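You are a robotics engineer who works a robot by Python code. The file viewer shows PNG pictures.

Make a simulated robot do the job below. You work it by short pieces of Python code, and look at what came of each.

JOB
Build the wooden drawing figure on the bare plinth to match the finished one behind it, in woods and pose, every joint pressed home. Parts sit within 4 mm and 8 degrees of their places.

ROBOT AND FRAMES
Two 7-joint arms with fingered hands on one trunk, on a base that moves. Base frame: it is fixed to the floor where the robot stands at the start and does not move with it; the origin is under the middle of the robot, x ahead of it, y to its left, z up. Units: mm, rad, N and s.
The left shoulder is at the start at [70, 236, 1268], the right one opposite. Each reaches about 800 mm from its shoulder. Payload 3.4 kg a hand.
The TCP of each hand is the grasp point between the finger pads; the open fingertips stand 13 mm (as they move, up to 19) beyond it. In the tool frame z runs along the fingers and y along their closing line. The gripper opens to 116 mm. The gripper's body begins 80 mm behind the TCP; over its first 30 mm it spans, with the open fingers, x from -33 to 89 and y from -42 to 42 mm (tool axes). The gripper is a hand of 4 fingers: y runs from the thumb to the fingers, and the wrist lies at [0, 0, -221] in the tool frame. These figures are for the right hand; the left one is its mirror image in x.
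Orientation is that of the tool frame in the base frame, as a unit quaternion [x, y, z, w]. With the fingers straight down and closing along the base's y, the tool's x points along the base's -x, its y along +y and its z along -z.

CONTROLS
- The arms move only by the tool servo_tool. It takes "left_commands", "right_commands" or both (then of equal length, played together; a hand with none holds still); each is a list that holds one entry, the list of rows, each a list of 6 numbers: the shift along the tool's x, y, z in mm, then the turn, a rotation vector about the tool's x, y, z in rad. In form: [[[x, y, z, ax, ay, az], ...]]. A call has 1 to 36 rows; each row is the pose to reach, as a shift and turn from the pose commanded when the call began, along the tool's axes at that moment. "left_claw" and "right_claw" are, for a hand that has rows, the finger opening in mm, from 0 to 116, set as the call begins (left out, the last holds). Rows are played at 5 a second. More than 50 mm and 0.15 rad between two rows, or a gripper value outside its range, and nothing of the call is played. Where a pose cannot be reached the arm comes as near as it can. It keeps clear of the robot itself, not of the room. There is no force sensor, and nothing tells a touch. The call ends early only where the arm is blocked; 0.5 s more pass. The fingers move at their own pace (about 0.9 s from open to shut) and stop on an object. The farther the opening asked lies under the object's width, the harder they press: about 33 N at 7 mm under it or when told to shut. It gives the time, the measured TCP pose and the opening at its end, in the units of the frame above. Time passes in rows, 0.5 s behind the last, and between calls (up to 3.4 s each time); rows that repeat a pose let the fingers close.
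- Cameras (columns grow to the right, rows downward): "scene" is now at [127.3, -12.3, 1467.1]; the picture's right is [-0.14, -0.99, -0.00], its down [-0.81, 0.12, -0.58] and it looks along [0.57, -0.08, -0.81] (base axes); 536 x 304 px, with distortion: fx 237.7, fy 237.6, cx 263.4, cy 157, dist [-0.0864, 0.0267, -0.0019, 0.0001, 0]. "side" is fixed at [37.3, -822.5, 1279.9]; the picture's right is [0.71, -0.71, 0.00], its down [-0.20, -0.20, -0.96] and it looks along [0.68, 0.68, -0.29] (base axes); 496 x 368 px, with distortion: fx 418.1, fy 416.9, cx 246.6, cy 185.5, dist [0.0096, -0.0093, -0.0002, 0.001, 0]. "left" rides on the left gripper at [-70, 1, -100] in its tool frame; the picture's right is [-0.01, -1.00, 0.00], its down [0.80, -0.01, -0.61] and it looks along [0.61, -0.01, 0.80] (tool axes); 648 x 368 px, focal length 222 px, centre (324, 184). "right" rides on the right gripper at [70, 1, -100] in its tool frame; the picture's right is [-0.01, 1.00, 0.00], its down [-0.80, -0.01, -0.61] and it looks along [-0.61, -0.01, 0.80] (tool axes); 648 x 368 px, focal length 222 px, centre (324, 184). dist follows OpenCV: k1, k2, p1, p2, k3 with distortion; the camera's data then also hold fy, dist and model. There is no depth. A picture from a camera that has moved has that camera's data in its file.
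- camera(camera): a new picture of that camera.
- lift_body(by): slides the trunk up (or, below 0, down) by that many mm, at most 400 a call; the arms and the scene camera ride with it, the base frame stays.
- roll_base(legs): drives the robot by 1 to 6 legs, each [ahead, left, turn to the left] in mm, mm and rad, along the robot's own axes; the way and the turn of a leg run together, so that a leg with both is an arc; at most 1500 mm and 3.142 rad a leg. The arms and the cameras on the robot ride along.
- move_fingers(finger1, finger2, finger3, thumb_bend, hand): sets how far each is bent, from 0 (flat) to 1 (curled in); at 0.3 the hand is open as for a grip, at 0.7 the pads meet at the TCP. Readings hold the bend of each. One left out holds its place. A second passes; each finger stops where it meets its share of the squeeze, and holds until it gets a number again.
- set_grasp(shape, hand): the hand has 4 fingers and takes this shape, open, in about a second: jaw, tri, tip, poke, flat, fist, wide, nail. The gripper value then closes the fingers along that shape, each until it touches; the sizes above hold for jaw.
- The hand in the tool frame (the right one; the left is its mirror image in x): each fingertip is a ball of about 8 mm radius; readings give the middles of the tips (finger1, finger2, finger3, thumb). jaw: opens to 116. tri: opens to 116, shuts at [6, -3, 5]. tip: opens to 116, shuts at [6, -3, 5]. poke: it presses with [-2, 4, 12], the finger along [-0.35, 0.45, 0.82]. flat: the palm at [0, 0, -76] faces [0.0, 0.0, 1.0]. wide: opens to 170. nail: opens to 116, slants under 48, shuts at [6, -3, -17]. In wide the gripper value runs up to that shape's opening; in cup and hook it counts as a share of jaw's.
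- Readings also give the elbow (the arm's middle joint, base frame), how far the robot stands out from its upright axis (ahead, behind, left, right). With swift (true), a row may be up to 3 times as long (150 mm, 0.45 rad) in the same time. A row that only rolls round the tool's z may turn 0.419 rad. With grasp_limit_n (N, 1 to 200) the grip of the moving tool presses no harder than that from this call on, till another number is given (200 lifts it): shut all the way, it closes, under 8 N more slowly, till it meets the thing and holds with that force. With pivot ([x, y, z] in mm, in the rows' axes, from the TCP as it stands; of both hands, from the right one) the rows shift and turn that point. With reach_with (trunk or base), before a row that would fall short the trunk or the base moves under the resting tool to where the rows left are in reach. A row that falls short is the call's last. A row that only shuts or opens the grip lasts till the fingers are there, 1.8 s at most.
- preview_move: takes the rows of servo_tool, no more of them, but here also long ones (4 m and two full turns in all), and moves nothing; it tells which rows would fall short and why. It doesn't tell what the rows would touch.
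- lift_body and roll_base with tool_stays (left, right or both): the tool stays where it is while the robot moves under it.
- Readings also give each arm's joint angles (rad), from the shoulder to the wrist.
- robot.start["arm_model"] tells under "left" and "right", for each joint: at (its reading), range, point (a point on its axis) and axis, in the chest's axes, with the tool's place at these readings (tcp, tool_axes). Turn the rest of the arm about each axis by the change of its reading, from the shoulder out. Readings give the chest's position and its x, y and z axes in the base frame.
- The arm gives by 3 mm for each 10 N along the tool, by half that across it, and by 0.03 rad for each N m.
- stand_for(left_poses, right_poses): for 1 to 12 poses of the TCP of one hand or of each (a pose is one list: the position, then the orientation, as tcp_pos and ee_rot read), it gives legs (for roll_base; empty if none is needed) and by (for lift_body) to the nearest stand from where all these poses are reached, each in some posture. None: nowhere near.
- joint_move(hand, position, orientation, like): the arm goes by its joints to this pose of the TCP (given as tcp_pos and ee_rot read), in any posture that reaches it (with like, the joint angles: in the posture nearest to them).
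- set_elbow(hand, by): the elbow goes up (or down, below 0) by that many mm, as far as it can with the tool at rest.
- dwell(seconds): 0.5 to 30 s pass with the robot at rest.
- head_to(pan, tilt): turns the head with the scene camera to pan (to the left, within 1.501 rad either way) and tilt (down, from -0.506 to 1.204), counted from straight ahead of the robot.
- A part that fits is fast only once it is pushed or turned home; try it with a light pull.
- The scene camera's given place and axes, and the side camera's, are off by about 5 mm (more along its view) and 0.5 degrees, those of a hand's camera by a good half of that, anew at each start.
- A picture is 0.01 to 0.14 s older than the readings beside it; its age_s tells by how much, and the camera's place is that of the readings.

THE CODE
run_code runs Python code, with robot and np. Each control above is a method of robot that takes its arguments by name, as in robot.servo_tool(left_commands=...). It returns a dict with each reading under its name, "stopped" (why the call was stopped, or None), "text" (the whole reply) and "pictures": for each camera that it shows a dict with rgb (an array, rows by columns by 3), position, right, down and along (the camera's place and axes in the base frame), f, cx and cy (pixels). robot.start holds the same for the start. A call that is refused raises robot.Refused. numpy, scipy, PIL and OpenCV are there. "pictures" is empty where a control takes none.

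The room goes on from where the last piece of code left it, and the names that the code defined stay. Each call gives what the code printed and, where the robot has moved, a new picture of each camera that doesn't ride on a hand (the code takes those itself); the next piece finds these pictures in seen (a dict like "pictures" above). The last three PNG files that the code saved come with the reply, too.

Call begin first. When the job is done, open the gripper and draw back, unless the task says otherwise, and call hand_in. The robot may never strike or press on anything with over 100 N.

Request:
begin()

```text
The code runs in /workdir/runs/start0.
time_s: 0.0
left_tcp_pos: [349.3, 6.3, 1222.2]
left_ee_rot: [0.0, 1.0, 0.0, -0.001]
left_width: 116.0
left_shape: jaw
left_bend: [0.3, 0.3, 0.3, 0.3]
left_fingertips: [[-18.7, 66.1, 5.1], [18.6, 65.7, 4.8], [18.4, -65.7, 4.8], [-18.7, -65.5, 4.9]]
left_joint angles: [1.915, 0.342, -1.349, 1.829, -1.162, 1.798, 0.0]
left_elbow: [318.0, 302.4, 1366.1]
right_tcp_pos: [363.1, -308.4, 1187.8]
right_ee_rot: [0.001, 1.0, 0.001, 0.0]
right_width: 116.1
right_shape: jaw
right_bend: [0.3, 0.3, 0.3, 0.3]
right_fingertips: [[19.0, 65.5, 5.0], [-19.1, 66.1, 4.9], [-18.8, -65.8, 5.0], [19.2, -65.7, 4.9]]
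right_joint angles: [-0.087, 2.025, 0.407, 2.135, -1.03, 1.569, 2.25]
right_elbow: [106.4, -477.6, 1394.8]
trunk travel left (down, up): [-775.0, 165.0]
robot x, y, heading: [0.1, -0.4, -0.004]
stands out: [444.0, 263.0, 358.0, 555.0]
chest position: [2.2, -2.3, 1268.6]
chest axes: [[1.0, 0.0, -0.0022], [0.0, 1.0, 0.0011], [0.0022, -0.0011, 1.0]]
head pan, tilt: [-0.143, 0.949]
at 0 s; pictures: scene, side
```

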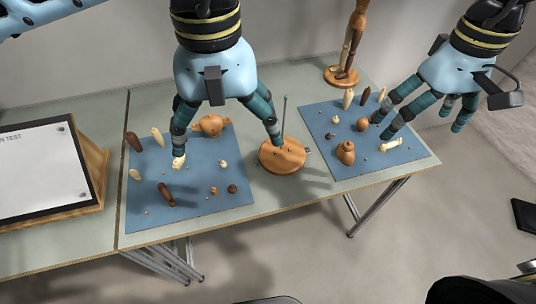

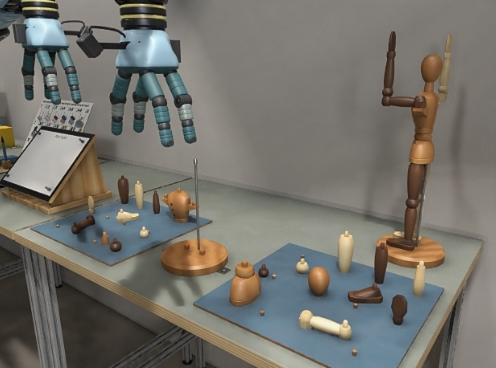

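```python
import pprint
from PIL import Image
s=robot.start
for k,v in s.items():
    if k=='pictures': 
        for c,p in v.items(): print(c,{a:b for a,b in p.items() if a!='rgb'})
    elif k!='text': print(k,v)
def save(p,name,sc=2):
    im=Image.fromarray(p['rgb']); im=im.resize((im.width*sc,im.height*sc),Image.LANCZOS); im.save(name)
for c in ['left','right']:
    r=robot.camera(camera=c); save(r['pictures'][c],c+'.png'); print({a:b for a,b in r['pictures'][c].items() if a!='rgb'})
save(s['pictures']['side'],'side.png',3)
import time
```

```text
stopped None
time_s 0.0
left_tcp_pos [349.3, 6.3, 1222.2]
left_ee_rot [0.0, 1.0, 0.0, -0.001]
left_width 116.0
left_shape jaw
left_bend [0.3, 0.3, 0.3, 0.3]
left_fingertips [[-18.7, 66.1, 5.1], [18.6, 65.7, 4.8], [18.4, -65.7, 4.8], [-18.7, -65.5, 4.9]]
left_joint angles [1.915, 0.342, -1.349, 1.829, -1.162, 1.798, 0.0]
left_elbow [318.0, 302.4, 1366.1]
right_tcp_pos [363.1, -308.4, 1187.8]
right_ee_rot [0.001, 1.0, 0.001, 0.0]
right_width 116.1
right_shape jaw
right_bend [0.3, 0.3, 0.3, 0.3]
right_fingertips [[19.0, 65.5, 5.0], [-19.1, 66.1, 4.9], [-18.8, -65.8, 5.0], [19.2, -65.7, 4.9]]
right_joint angles [-0.087, 2.025, 0.407, 2.135, -1.03, 1.569, 2.25]
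right_elbow [106.4, -477.6, 1394.8]
trunk travel left (down, up) [-775.0, 165.0]
robot x, y, heading [0.1, -0.4, -0.004]
stands out [444.0, 263.0, 358.0, 555.0]
chest position [2.2, -2.3, 1268.6]
chest axes [[1.0, 0.0, -0.0022], [0.0, 1.0, 0.0011], [0.0022, -0.0011, 1.0]]
head pan, tilt [-0.143, 0.949]
scene {'position': array([ 127.3,  -12.3, 1467.1]), 'right': array([-1.424e-01, -9.898e-01, -8.000e-04]), 'down': array([-0.8059,  0.1164, -0.5805]), 'along': array([ 0.5747, -0.082 , -0.8143]), 'f': 237.7, 'cx': 263.4, 'cy': 157.0, 'fy': 237.6, 'dist': array([-0.0864,  0.0267, -0.0019,  0.0001,  0.    ]), 'model': 'radial', 'age_s': 0.024}
right {'position': array([ 291.7, -305.6, 1286.9]), 'right': array([ 1.050e-02,  9.999e-01, -6.000e-04]), 'down': array([ 0.7956, -0.0079,  0.6058]), 'along': array([ 0.6058, -0.0069, -0.7956]), 'f': 221.5, 'cx': 324.0, 'cy': 184.0, 'age_s': 0.03}
left {'position': array([ 417.4,    6.8, 1321.6]), 'right': array([ 0.0089, -1.    , -0.0024]), 'down': array([-0.794 , -0.0085,  0.6079]), 'along': array([-0.608 , -0.0036, -0.794 ]), 'f': 221.5, 'cx': 324.0, 'cy': 184.0, 'age_s': 0.027}
side {'position': array([  37.3, -822.5, 1279.9]), 'right': array([ 0.7066, -0.7076,  0.    ]), 'down': array([-0.2017, -0.2014, -0.9585]), 'along': array([ 0.6783,  0.6772, -0.2851]), 'f': 418.1, 'cx': 246.6, 'cy': 185.5, 'fy': 416.9, 'dist': array([ 0.0096, -0.0093, -0.0002,  0.001 ,  0.    ]), 'model': 'radial', 'age_s': 0.106}
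arm_model {'left': {'at': [1.91428, 0.34139, -1.34914, 1.82858, -1.16274, 1.79804, 0.0007], 'range': [[-1.15192, 2.96706], [-0.40143, 2.56563], [-2.56563, 2.56563], [0.03491, 2.51327], [-2.86234, 2.86234], [-2.00713, 2.00713], [-3.00197, 3.00197]], 'point': [[67.2, 170.6, 0.0], [67.2, 237.5, 0.0], [140.0, 265.0, 26.1], [316.4, 302.8, 96.3], [342.6, 210.8, 129.5], [342.4, 9.8, 176.3], [342.5, 9.7, 121.3]], 'axis': [[0.0, -1.0, 0.0011], [-0.3389, 0.001, 0.9408], [-0.8865, -0.3351, -0.319], [0.3998, -0.2081, -0.8926], [0.001, 0.974, -0.2266], [1.0, -0.0002, 0.0035], [-0.0035, 0.0013, 1.0]], 'slides': [False, False, False, False, False, False, False], 'tcp': [343.1, 9.5, -45.1], 'tool_axes': [[-1.0, -0.0005, -0.0034], [-0.0005, 1.0, -0.0013], [0.0035, -0.0013, -1.0]]}, 'right': {'at': [-0.08657, 2.02458, 0.40614, 2.13367, -1.03009, 1.56853, 2.24903], 'range': [[-1.15192, 2.96706], [-0.40143, 2.56563], [-2.56563, 2.56563], [0.03491, 2.51327], [-2.86234, 2.86234], [-2.00713, 2.00713], [-3.00197, 3.00197]], 'point': [[67.2, -167.8, 0.4], [67.2, -234.7, 0.5], [70.3, -308.4, 36.4], [104.4, -475.4, 128.2], [195.5, -433.7, 143.0], [356.5, -304.5, 143.0], [356.7, -304.6, 88.0]], 'axis': [[0.0, -1.0, 0.0011], [-0.9964, 0.0001, 0.0843], [0.037, -0.8983, 0.4378], [-0.3241, 0.4037, 0.8556], [0.7797, 0.6261, -0.0001], [-0.6261, 0.7797, -0.0034], [0.0038, -0.0013, -1.0]], 'slides': [False, False, False, False, False, False, False], 'tcp': [357.3, -304.8, -78.4], 'tool_axes': [[-1.0, 0.0016, -0.0038], [0.0016, 1.0, -0.0013], [0.0038, -0.0013, -1.0]]}}
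{'position': array([ 417.4,    6.8, 1321.6]), 'right': array([ 0.0089, -1.    , -0.0024]), 'down': array([-0.794 , -0.0085,  0.6079]), 'along': array([-0.608 , -0.0036, -0.794 ]), 'f': 221.5, 'cx': 324.0, 'cy': 184.0, 'age_s': 0.027}
{'position': array([ 291.7, -305.6, 1286.9]), 'right': array([ 1.050e-02,  9.999e-01, -6.000e-04]), 'down': array([ 0.7956, -0.0079,  0.6058]), 'along': array([ 0.6058, -0.0069, -0.7956]), 'f': 221.5, 'cx': 324.0, 'cy': 184.0, 'age_s': 0.03}
at 0 s; pictures: left.png, right.png, side.png
```

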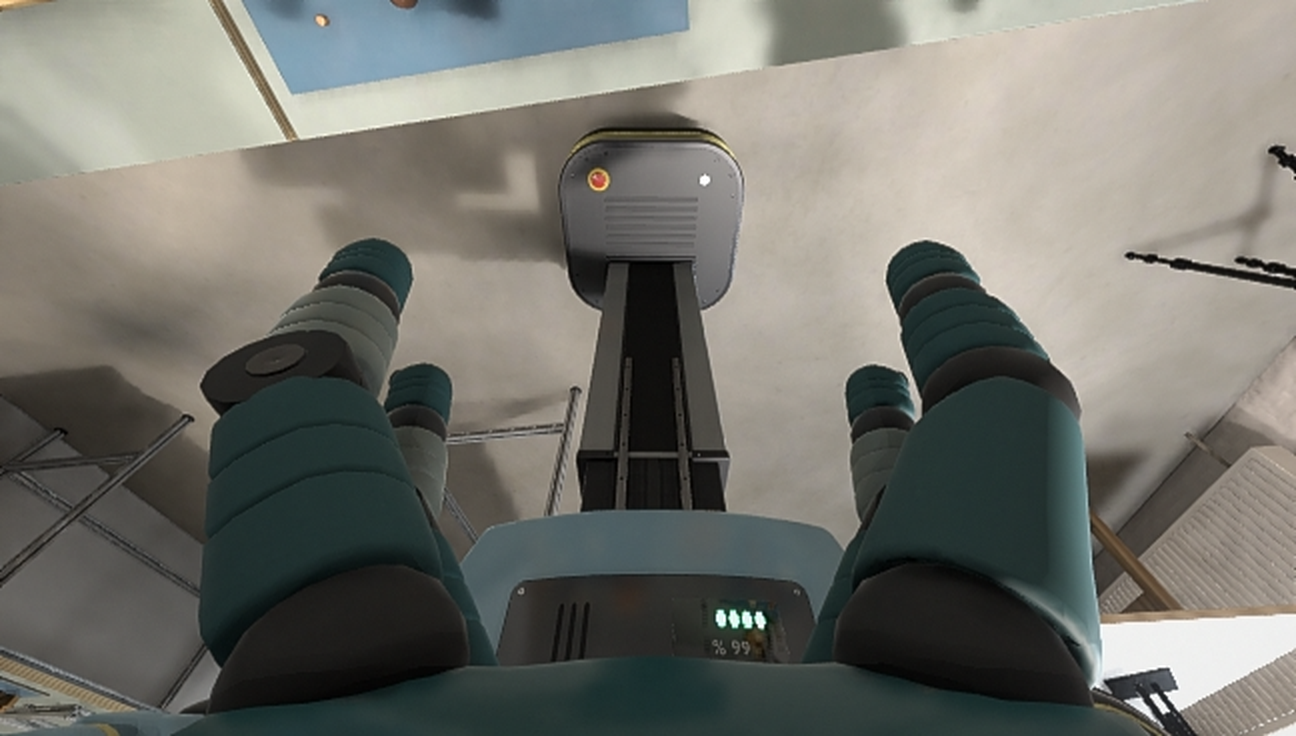

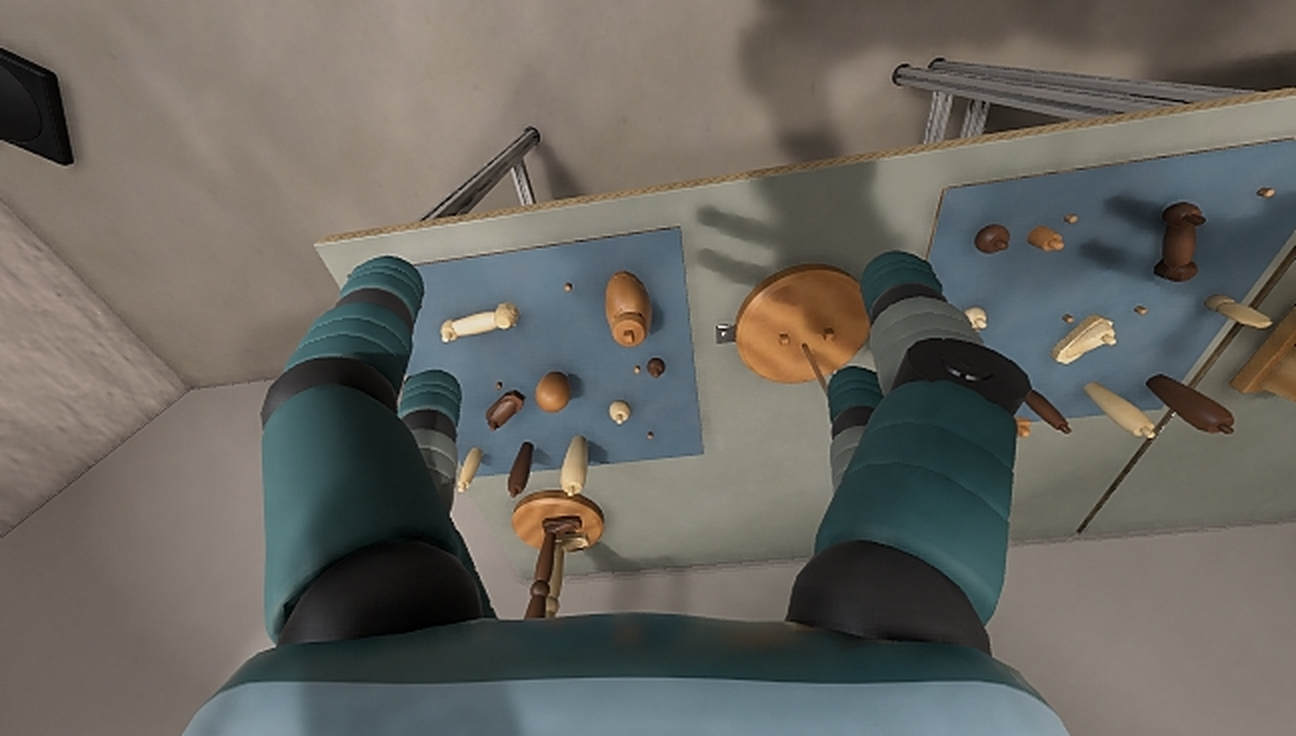

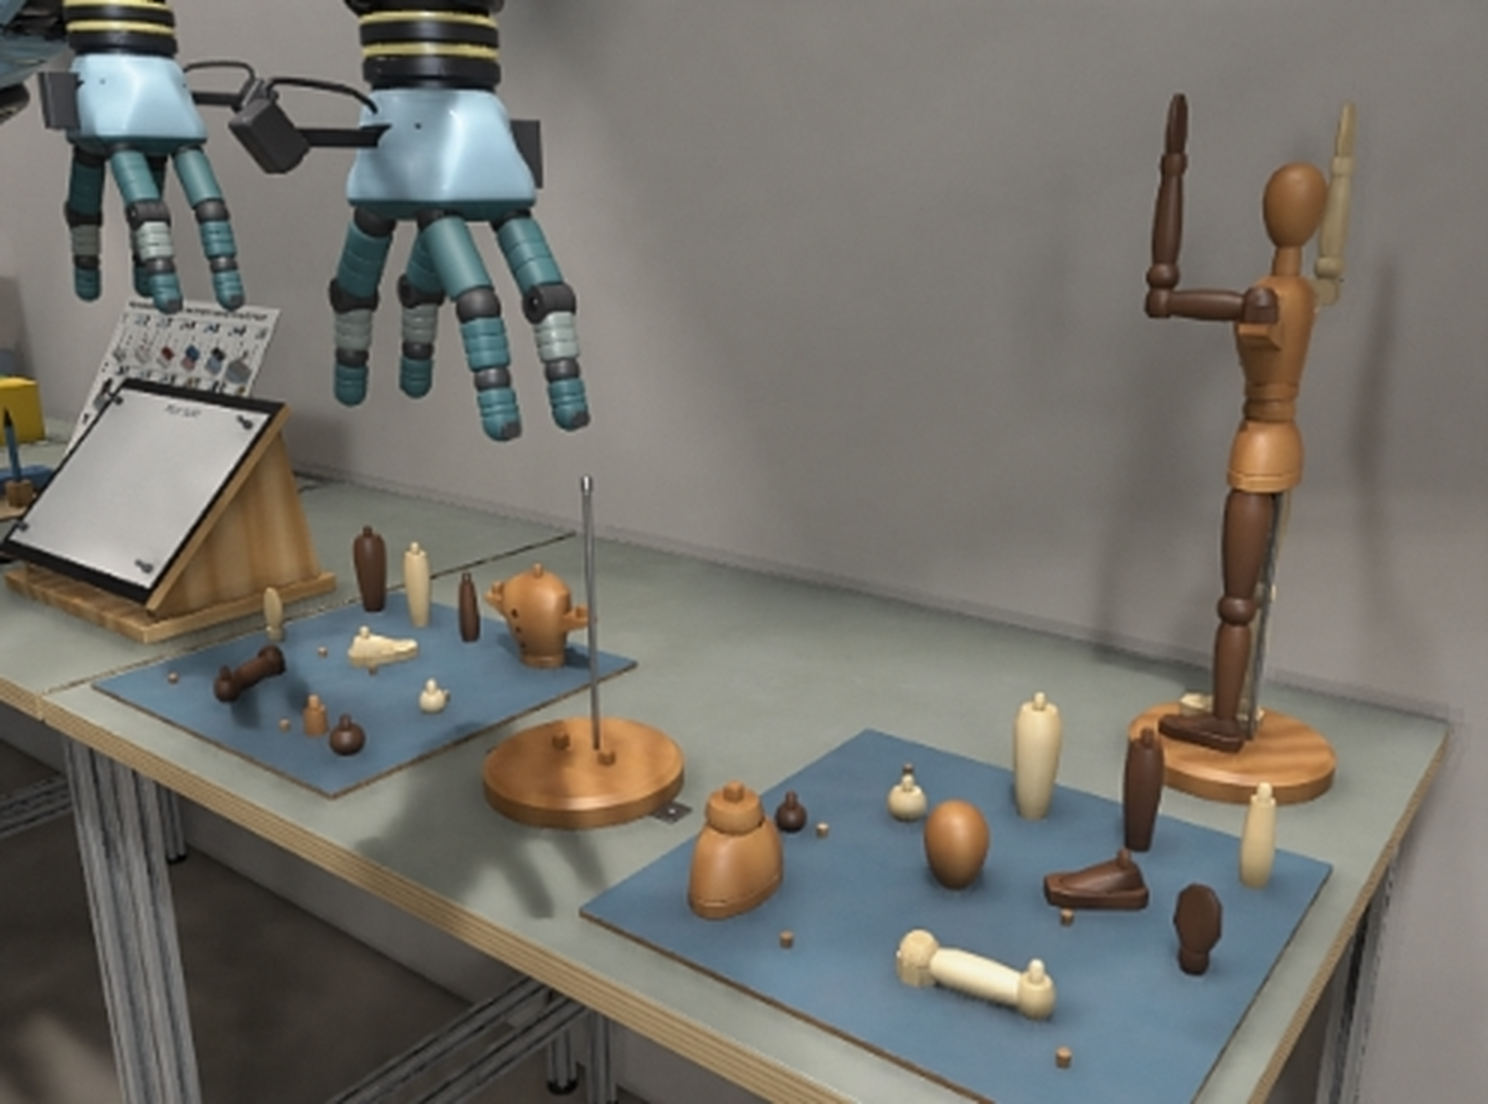

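```python
lib=r'''
import numpy as np, cv2, pickle, time
from PIL import Image, ImageDraw
from scipy.spatial.transform import Rotation as Rot, Slerp
np.set_printoptions(precision=2,suppress=True,linewidth=160)
def A(*a): return np.array(a if len(a)>1 else a[0],float)
def unit(v): v=np.array(v,float); return v/np.linalg.norm(v)
def Kd(p):
    K=np.array([[p['f'],0,p['cx']],[0,p.get('fy',p['f']),p['cy']],[0,0,1.]])
    d=np.array(p.get('dist',np.zeros(5)),float)
    return K,d
def camR(p): return np.array([p['right'],p['down'],p['along']],float).T
def ray(p,u,v):
    K,d=Kd(p); q=cv2.undistortPoints(np.array([[[u,v]]],float),K,d)[0,0]
    return np.array(p['position'],float), unit(camR(p)@A(q[0],q[1],1))
def proj(p,X):
    X=np.atleast_2d(np.array(X,float)); K,d=Kd(p)
    c=(X-np.array(p['position']))@camR(p)
    uv,_=cv2.projectPoints(c,np.zeros(3),np.zeros(3),K,d)
    return uv[:,0,:]
def onz(p,u,v,z):
    o,d=ray(p,u,v); return o+d*(z-o[2])/d[2]
def tri(*obs):
    M=np.zeros((3,3));b=np.zeros(3);rs=[]
    for p,u,v in obs:
        o,d=ray(p,u,v);P=np.eye(3)-np.outer(d,d);M+=P;b+=P@o;rs.append((o,P))
    X=np.linalg.solve(M,b); return X,[round(float(np.linalg.norm(P@(X-o))),2) for o,P in rs]
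def crop(p,name,box=None,sc=3,grid=20,marks=None,gam=1.0):
    rgb=p['rgb']
    if gam!=1: rgb=(255*(rgb/255.)**gam).astype(np.uint8)
    im=Image.fromarray(rgb)
    if box is None: box=(0,0,im.width,im.height)
    box=[int(b) for b in box]
    im=im.crop(box); im=im.resize((int(im.width*sc),int(im.height*sc)),Image.BICUBIC)
    dr=ImageDraw.Draw(im)
    if grid:
        for u in range((box[0]//grid+1)*grid,box[2],grid):
            x=(u-box[0]+.5)*sc; dr.line([x,0,x,8],fill='yellow'); dr.text((x+2,8),str(u),fill='yellow')
        for v in range((box[1]//grid+1)*grid,box[3],grid):
            y=(v-box[1]+.5)*sc; dr.line([0,y,8,y],fill='yellow'); dr.text((10,y-5),str(v),fill='yellow')
    if marks is not None and len(marks):
        for uv in proj(p,marks):
            x=(uv[0]-box[0]+.5)*sc;y=(uv[1]-box[1]+.5)*sc
            dr.line([x-4,y,x+4,y],fill='red');dr.line([x,y-4,x,y+4],fill='red')
    if name: im.save(name)
    return im
'''
open('lib1.py','w').write(lib); exec(lib)
P0=robot.start['pictures']; print(P0.keys())
sc,sd=P0['scene'],P0['side']; rr=P0['right']
print('rodtop',tri((sc,286,97),(sd,195.3,159)))
print('matR near-left corner',tri((sc,335,181),(sd,193.5,303.5),(rr,340,113.5)))
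print('matR far-left corner',tri((sc,298,106),(sd,289,243),(rr,351,227)))
print('matL near-right corner',tri((sc,254,203),(sd,110,265),(rr,472,94)))
print('matL near-left corner',tri((sc,125,234),(sd,31,228)))
crop(sc,'scene.png',sc=3)
```

```text
dict_keys(['scene', 'right', 'left', 'side'])
rodtop (array([ 573.25, -132.47, 1079.98]), [1.15, 1.15])
matR near-left corner (array([ 446.55, -275.06,  850.25]), [2.02, 0.9, 1.3])
matR far-left corner (array([ 772.49, -234.69,  856.55]), [0.94, 1.27, 1.9])
matL near-right corner (array([411.45, -26.23, 850.41]), [2.23, 1.23, 1.86])
matL near-left corner (array([366.77, 328.07, 848.5 ]), [1.13, 1.13])
at 0 s; pictures: scene.png
```

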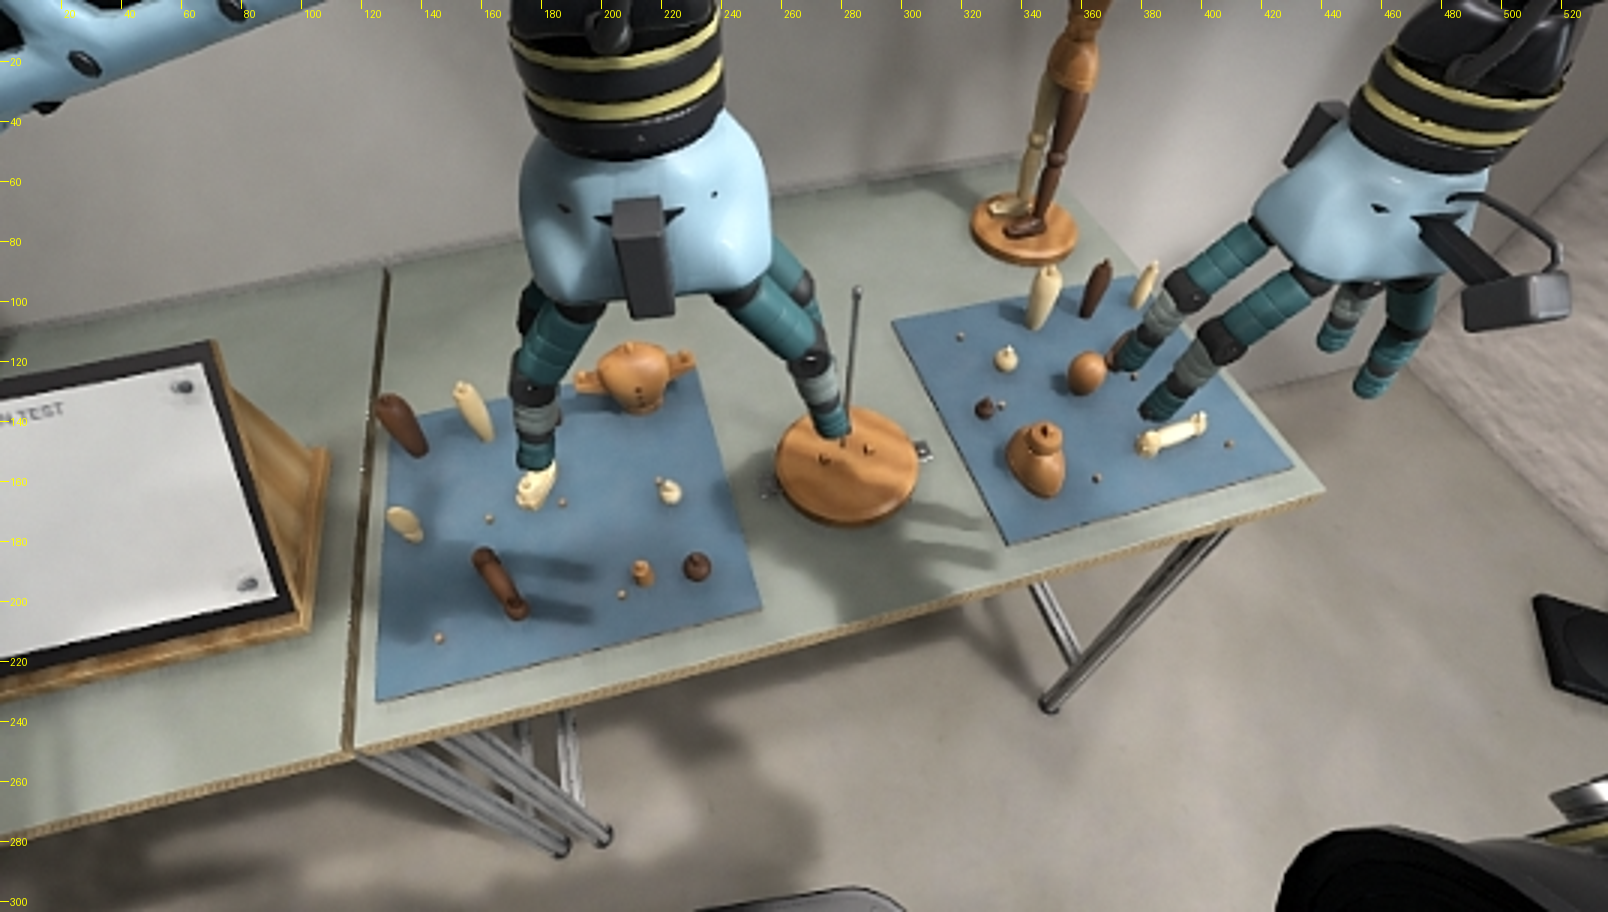

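```python
lib=r'''
ST={}
def upd(r):
    for k,v in r.items():
        if k not in('pictures','text'): ST[k]=v
    return r
def pose(h): return A(ST[h+'_tcp_pos']), Rot.from_quat(ST[h+'_ee_rot']).as_matrix()
def Rz(a): return Rot.from_euler('z',a,degrees=True).as_matrix()
def Ry(a): return Rot.from_euler('y',a,degrees=True).as_matrix()
def Rx(a): return Rot.from_euler('x',a,degrees=True).as_matrix()
def hR(h,yaw=0,pitch=0,roll=0):
    """fingers point at heading yaw, tilted 'pitch' deg from straight down toward that heading; camera on the outer/upper side"""
    B=np.diag([1.,-1,-1]) if h=='right' else np.diag([-1.,1,-1])
    return Rz(yaw)@Ry(-pitch)@B@Rz(roll)
def mkrows(p0,R0,wps,step=40,ast=0.13):
    rows=[];pa,Ra=p0,R0
    for pb,Rb in wps:
        pb=A(pb); rv=Rot.from_matrix(Ra.T@Rb).as_rotvec()
        n=max(1,int(np.ceil(max(np.linalg.norm(pb-pa)/step,np.linalg.norm(rv)/ast)-1e-6)))
        for i in range(1,n+1):
            p=pa+(pb-pa)*i/n; R=Ra@Rot.from_rotvec(rv*i/n).as_matrix()
            rows.append((p,R))
        pa,Ra=pb,Rb
    return rows
def torows(p0,R0,ps): return [[float(x) for x in list(R0.T@(p-p0))+list(Rot.from_matrix(R0.T@R).as_rotvec())] for p,R in ps]
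def perr(h,p,R):
    q,Q=pose(h); return q-A(p), np.degrees(Rot.from_matrix(Q@R.T).as_rotvec())
def path(h,wps,step=40,ast=0.13,claw=None,hold=0,verbose=True,**kw):
    p0,R0=pose(h); ps=mkrows(p0,R0,wps,step,ast); ps+= [ps[-1]]*hold
    while ps:
        chunk,ps=ps[:36],ps[36:]
        a={h+'_commands':[torows(p0,R0,chunk)]}
        if claw is not None: a[h+'_claw']=float(claw)
        r=upd(robot.servo_tool(**a,**kw))
        if r['stopped']:
            print('STOPPED',r['stopped']); break
        p0,R0=chunk[-1]
    if verbose:
        e,a=perr(h,*wps[-1]); print(h,'at',pose(h)[0],'err',e,a,'w',ST[h+'_width'])
    return r
def goto(h,p,R=None,**kw):
    if R is None: R=pose(h)[1]
    return path(h,[(A(p),R)],**kw)
def prev(h,wps):
    p0,R0=pose(h); ps=mkrows(p0,R0,wps,300,0.7)
    r=robot.preview_move(**{h+'_commands':[torows(p0,R0,ps)]}); return r['text']
def jmove(h,p,R,like=None):
    kw={} if like is None else {'like':[float(x) for x in like]}
    r=upd(robot.joint_move(hand=h,position=[float(x) for x in p],orientation=[float(x) for x in Rot.from_matrix(R).as_quat()],**kw))
    e,a=perr(h,p,R); print(h,'at',pose(h)[0],'err',e,a,'q',ST[h+'_joint angles'],'elb',ST[h+'_elbow'],r['stopped']); return r
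PIC={}
def snap(c,name=None):
    r=upd(robot.camera(camera=c)); p=r['pictures'][c]
    if c in('left','right'): p['tcp']=pose(c)
    if name: PIC[name]=p
    return p
'''
open('lib2.py','w').write(lib); exec(lib)
upd(robot.start)
print(onz(sc,341,77,870), onz(sc,282,154,870))
r=robot.camera(camera='left'); print(r.keys()); print(r['text'])
print(prev('left',[(A(400,150,1100),hR('left',0,37))]))
print(prev('right',[(A(400,-400,1150),hR('right',90,0)),(A(450,-400,1100),hR('right',0,37))]))
print(prev('right',[(A(400,-400,1150),hR('right',-90,0)),(A(450,-400,1100),hR('right',0,37))]))
```

```text
[ 905.72 -448.95  870.  ] [ 551.78 -131.39  870.  ]
dict_keys(['stopped', 'text', 'taken', 'pictures'])
taken
left hand would fall short: row 1 (row 1: joint 4 at its end (1 is at the shoulder); short by 31.0 mm and 0.105 rad; the last pose is in reach with the trunk moved by -100.0 mm; with reach_with the robot looks for a place from which the rows are in reach)
left fingertips at the last pose, as now bent (base frame): [[416.0, 218.0, 1107.0], [386.0, 218.0, 1084.0], [386.0, 86.0, 1084.0], [416.0, 86.0, 1107.0]]
right hand would fall short: row 3, 4, 5, 6 (row 3: joint 2, 7 at its end (1 is at the shoulder); short by 12.0 mm and 0.192 rad; another posture of the arm reaches the last pose; with reach_with the robot looks for a place from which the rows are in reach)
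right fingertips at the last pose, as now bent (base frame): [[466.0, -464.0, 1108.0], [436.0, -464.0, 1085.0], [436.0, -332.0, 1085.0], [466.0, -332.0, 1108.0]]
right hand would fall short: row 6 (row 6: joint 2, 7 at its end (1 is at the shoulder); short by 2.0 mm and 0.593 rad; another posture of the arm reaches the last pose; with reach_with the robot looks for a place from which the rows are in reach)
right fingertips at the last pose, as now bent (base frame): [[466.0, -464.0, 1108.0], [436.0, -464.0, 1085.0], [436.0, -332.0, 1085.0], [466.0, -332.0, 1108.0]]
at 0 s; pictures: scene, side
```

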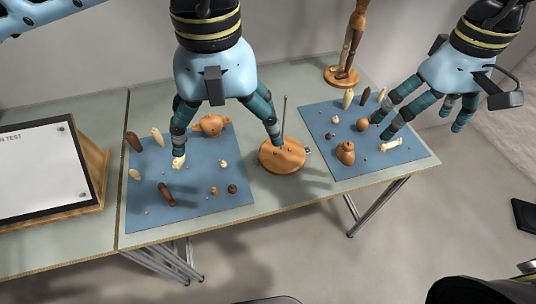

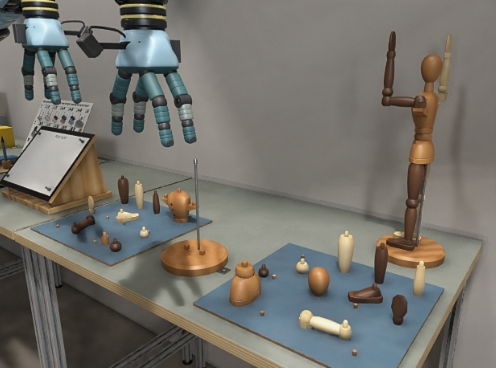

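```python
lib=r'''
from scipy.optimize import least_squares
AM={h:{k:np.array(v,float) for k,v in robot.start['arm_model'][h].items()} for h in('left','right')}
def rodr(a,t):
    K=np.array([[0,-a[2],a[1]],[a[2],0,-a[0]],[-a[1],a[0],0]]); return np.eye(3)+np.sin(t)*K+(1-np.cos(t))*K@K
for h in AM:
    AM[h]['axis']=np.array([unit(a) for a in AM[h]['axis']]); AM[h]['R']=Rot.from_matrix(AM[h]['tool_axes'].T).as_matrix()
def chest(): return A(ST['chest position']), np.array(ST['chest axes']).T
def fk(h,q,ch=None):
    m=AM[h]; R=np.eye(3);t=np.zeros(3);pts=[]
    for i in range(7):
        pts.append(R@m['point'][i]+t)
        Ri=rodr(m['axis'][i],q[i]-m['at'][i]); ti=m['point'][i]-Ri@m['point'][i]
        t=R@ti+t;R=R@Ri
    c,C=ch or chest()
    return C@(R@m['tcp']+t)+c, C@R@m['R'], np.array(pts)@C.T+c
def ik(h,p,R,q0=None,ch=None,w=0.02,mw=0.3):
    m=AM[h];lo,hi=m['range'].T
    if q0 is None:q0=ST[h+'_joint angles']
    q0=np.clip(q0,lo+1e-3,hi-1e-3)
    def f(q):
        a,B,_=fk(h,q,ch)
        mg=np.maximum(0,0.45-np.minimum(q-lo,hi-q))
        return np.r_[(a-p)/10,Rot.from_matrix(B@R.T).as_rotvec()*30,w*(q-q0),mw*mg]
    s=least_squares(f,q0,bounds=(lo,hi),max_nfev=60)
    return s.x,np.linalg.norm(s.fun[:6])*10,float(np.min(np.minimum(s.x-lo,hi-s.x)))
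def ikall(h,p,R,ch=None,n=14,show=True):
    rng=np.random.default_rng(0);lo,hi=AM[h]['range'].T;out=[]
    for i in range(n):
        q0=ST[h+'_joint angles'] if i==0 else lo+(hi-lo)*rng.uniform(.15,.85,7)
        q,e,mg=ik(h,A(p),R,q0,ch,w=0.005)
        if e<2 and not any(np.abs(q-o[0]).max()<0.5 for o in out): out.append((q,e,mg,fk(h,q,ch)[2][3]))
    out.sort(key=lambda o:-o[2])
    if show:
        for o in out: print('  q',o[0],'mg %.2f'%o[2],'elbow',o[3].round())
        if not out: print('  none')
    return out
'''
open('lib3.py','w').write(lib); exec(lib)
for h in AM:
    print(fk(h,ST[h+'_joint angles']),pose(h)[0])
t=time.time()
ikall('left',A(480,150,1100),hR('left',0,37)); print(time.time()-t)
ikall('right',A(520,-400,1100),hR('right',0,37));print()
ikall('right',A(700,-400,1200),hR('right',0,90));
```

```text
(array([ 345.1 ,    7.39, 1223.  ]), array([[-1.,  0.,  0.],
       [ 0.,  1., -0.],
       [-0., -0., -1.]]), array([[  69.4 ,  168.3 , 1268.64],
       [  69.4 ,  235.2 , 1268.71],
       [ 142.22,  262.72, 1294.73],
       [ 318.7 ,  300.56, 1364.71],
       [ 344.96,  208.53, 1397.79],
       [ 344.86,    7.49, 1444.4 ],
       [ 344.84,    7.44, 1389.4 ]])) [ 349.3    6.3 1222.2]
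(array([ 358.98, -306.78, 1189.  ]), array([[-1.,  0.,  0.],
       [ 0.,  1., -0.],
       [-0., -0., -1.]]), array([[  69.4 , -170.1 , 1268.67],
       [  69.4 , -237.  , 1268.69],
       [  72.6 , -310.72, 1304.54],
       [ 106.94, -477.78, 1396.15],
       [ 198.01, -435.94, 1410.75],
       [ 358.81, -306.49, 1410.4 ],
       [ 358.85, -306.59, 1355.4 ]])) [ 363.1 -308.4 1187.8]
  q [ 1.04  0.84 -1.01  2.3  -2.37  1.7  -0.39] mg 0.22 elbow [ 250.  423. 1181.]
  q [ 2.05  0.88 -2.03  2.3  -2.06  1.22 -0.04] mg 0.22 elbow [ 247.  429. 1347.]
  q [ 0.97  0.81 -0.94  2.3   0.74 -1.74  2.71] mg 0.22 elbow [ 249.  417. 1167.]
  q [-0.85  2.37  0.87  2.3  -2.    1.06  0.04] mg 0.20 elbow [ 240.  411. 1394.]
  q [ 0.28 -0.36 -0.2   2.3   2.7   1.94 -1.67] mg 0.04 elbow [ 166.  134. 1032.]
2.685908317565918
  q [ 1.37  1.55 -1.34  2.02  1.26 -1.03  2.12] mg 0.50 elbow [ 102. -510. 1269.]
  q [ 1.41  1.55 -1.38  2.02 -1.88  1.03 -1.02] mg 0.50 elbow [ 102. -510. 1269.]
  q [ 0.34  1.52 -0.29  2.02 -1.91  1.07 -1.04] mg 0.50 elbow [ 103. -510. 1256.]
  q [-0.5   1.6   0.51  2.02 -1.87  1.   -1.01] mg 0.50 elbow [ 102. -510. 1277.]
  q [-0.15  2.11 -0.12  2.02  1.55 -0.54  2.23] mg 0.45 elbow [ 118. -473. 1401.]
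  q [ 0.23  0.91  0.16  2.02 -2.25  1.56 -1.31] mg 0.45 elbow [ 135. -455. 1115.]
  q [ 2.44 -0.23  2.42  2.02 -1.41 -0.76 -0.19] mg 0.14 elbow [ 261. -192. 1461.]
  q [ 0.94 -0.4   0.91  2.02  2.64  1.85 -2.6 ] mg 0.00 elbow [ 290. -151. 1130.]

  q [ 0.54  0.89 -0.33  1.59  0.29 -0.36  2.23] mg 0.77 elbow [ 185. -444. 1130.]
  q [ 1.67  1.2  -1.91  1.59 -0.51 -0.45 -2.55] mg 0.45 elbow [ 194. -482. 1272.]
  q [ 0.52  0.26  0.27  1.59 -2.52  0.66 -2.  ] mg 0.34 elbow [ 224. -315. 1055.]
  q [ 1.85  1.17 -2.14  1.59  2.59  0.48  0.72] mg 0.28 elbow [ 198. -479. 1290.]
  q [ 1.97 -0.26  2.3   1.59 -0.15 -1.14 -0.65] mg 0.14 elbow [ 325. -188. 1356.]
at 0 s; pictures: none, as the robot has not moved
```

```python
r=goto('left',A(450,170,1200),hR('left',0,15))
r=goto('left',A(530,170,1100),hR('left',0,37)); print(ST['left_joint angles'],ST['left_elbow'])
jmove('right',A(560,-420,1130),hR('right',0,37),like=[0.34,1.52,-0.29,2.02,-1.91,1.07,-1.04])
p=snap('left','L1');crop(p,'a.png',sc=2,grid=50)
p=snap('right','R1');crop(p,'b.png',sc=2,grid=50)
```

```text
left at [ 449.1  170.3 1203.4] err [-0.9  0.3  3.4] [0.   0.07 0.  ] w 116.0
left at [ 530.3  171.2 1097.8] err [ 0.3  1.2 -2.2] [ 0.14  0.17 -0.07] w 116.0
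[1.672, 0.946, -1.651, 2.135, -2.135, 1.318, -0.298] [253.2, 439.8, 1282.9]
right at [ 560.2 -420.6 1130.2] err [ 0.2 -0.6  0.2] [0.   0.17 0.  ] q [0.642, 1.271, -0.365, 1.815, -1.965, 1.307, -1.215] elb [145.4, -495.5, 1211.3] None
at 8 s; pictures: scene, side, a.png, b.png
```

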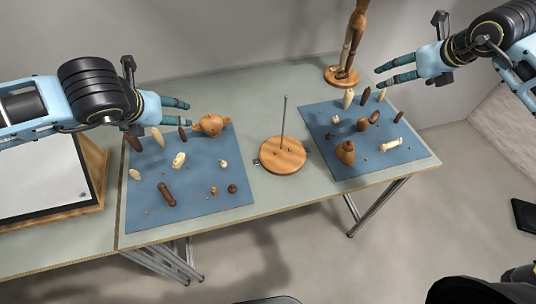

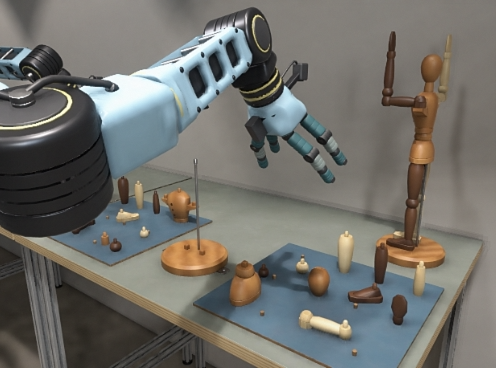

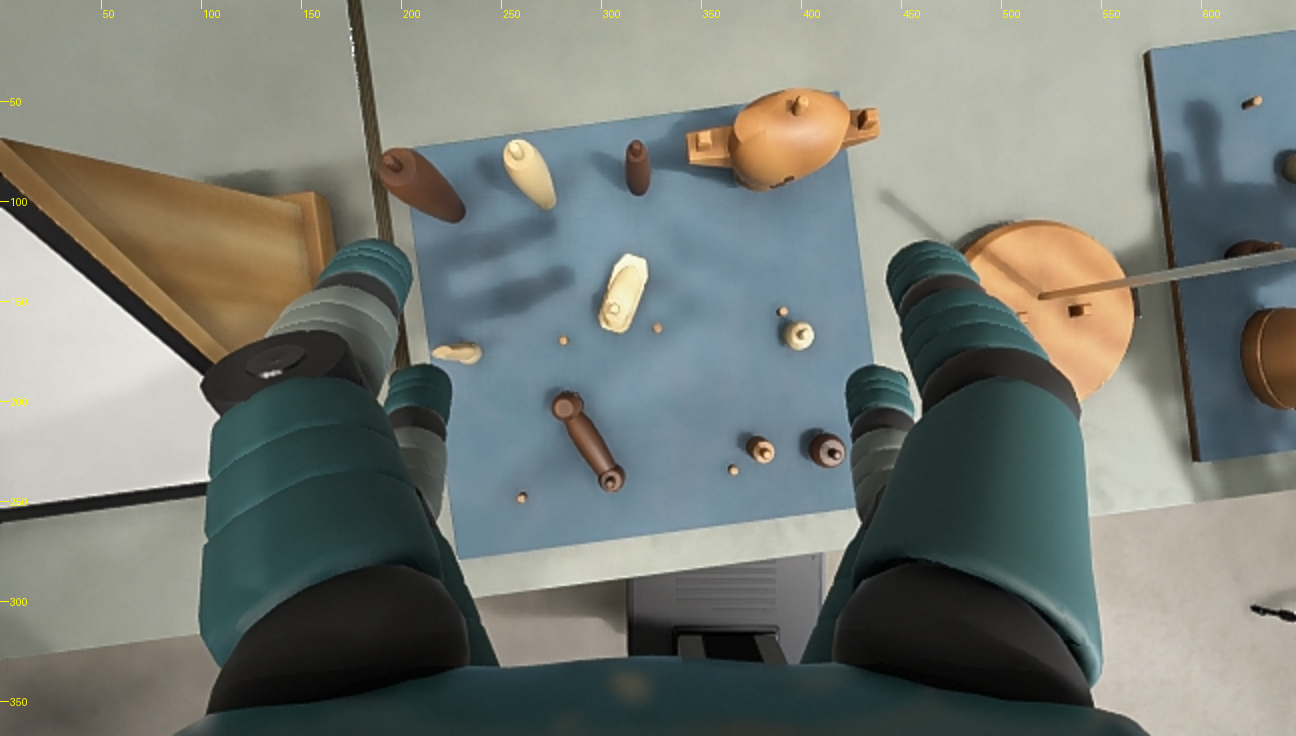

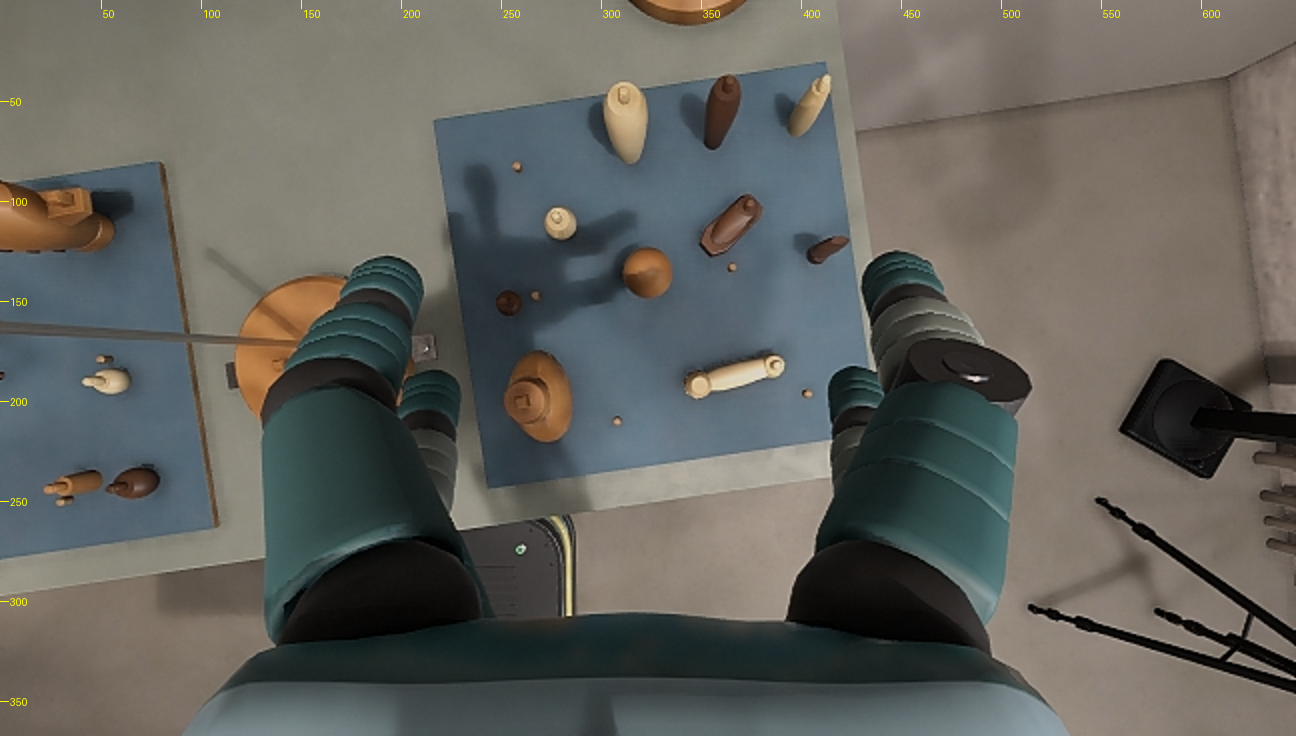

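```python
r=goto('right',A(640,-430,1200),hR('right',0,100)); print(ST['right_joint angles'],ST['right_elbow'])
p=snap('right','M1');crop(p,'a.png',sc=2.5,grid=50)
upd(robot.head_to(pan=-0.5,tilt=0.35))
p=snap('scene','MS1');crop(p,'b.png',sc=3,grid=50)
```

```text
right at [ 639.  -427.2 1200.7] err [-1.   2.8  0.7] [ 0.07 -0.07  0.09] w 116.1
[0.134, 0.799, 0.077, 1.766, -2.878, 0.169, -1.028] [123.1, -431.8, 1084.9]
at 12 s; pictures: scene, side, a.png, b.png
```

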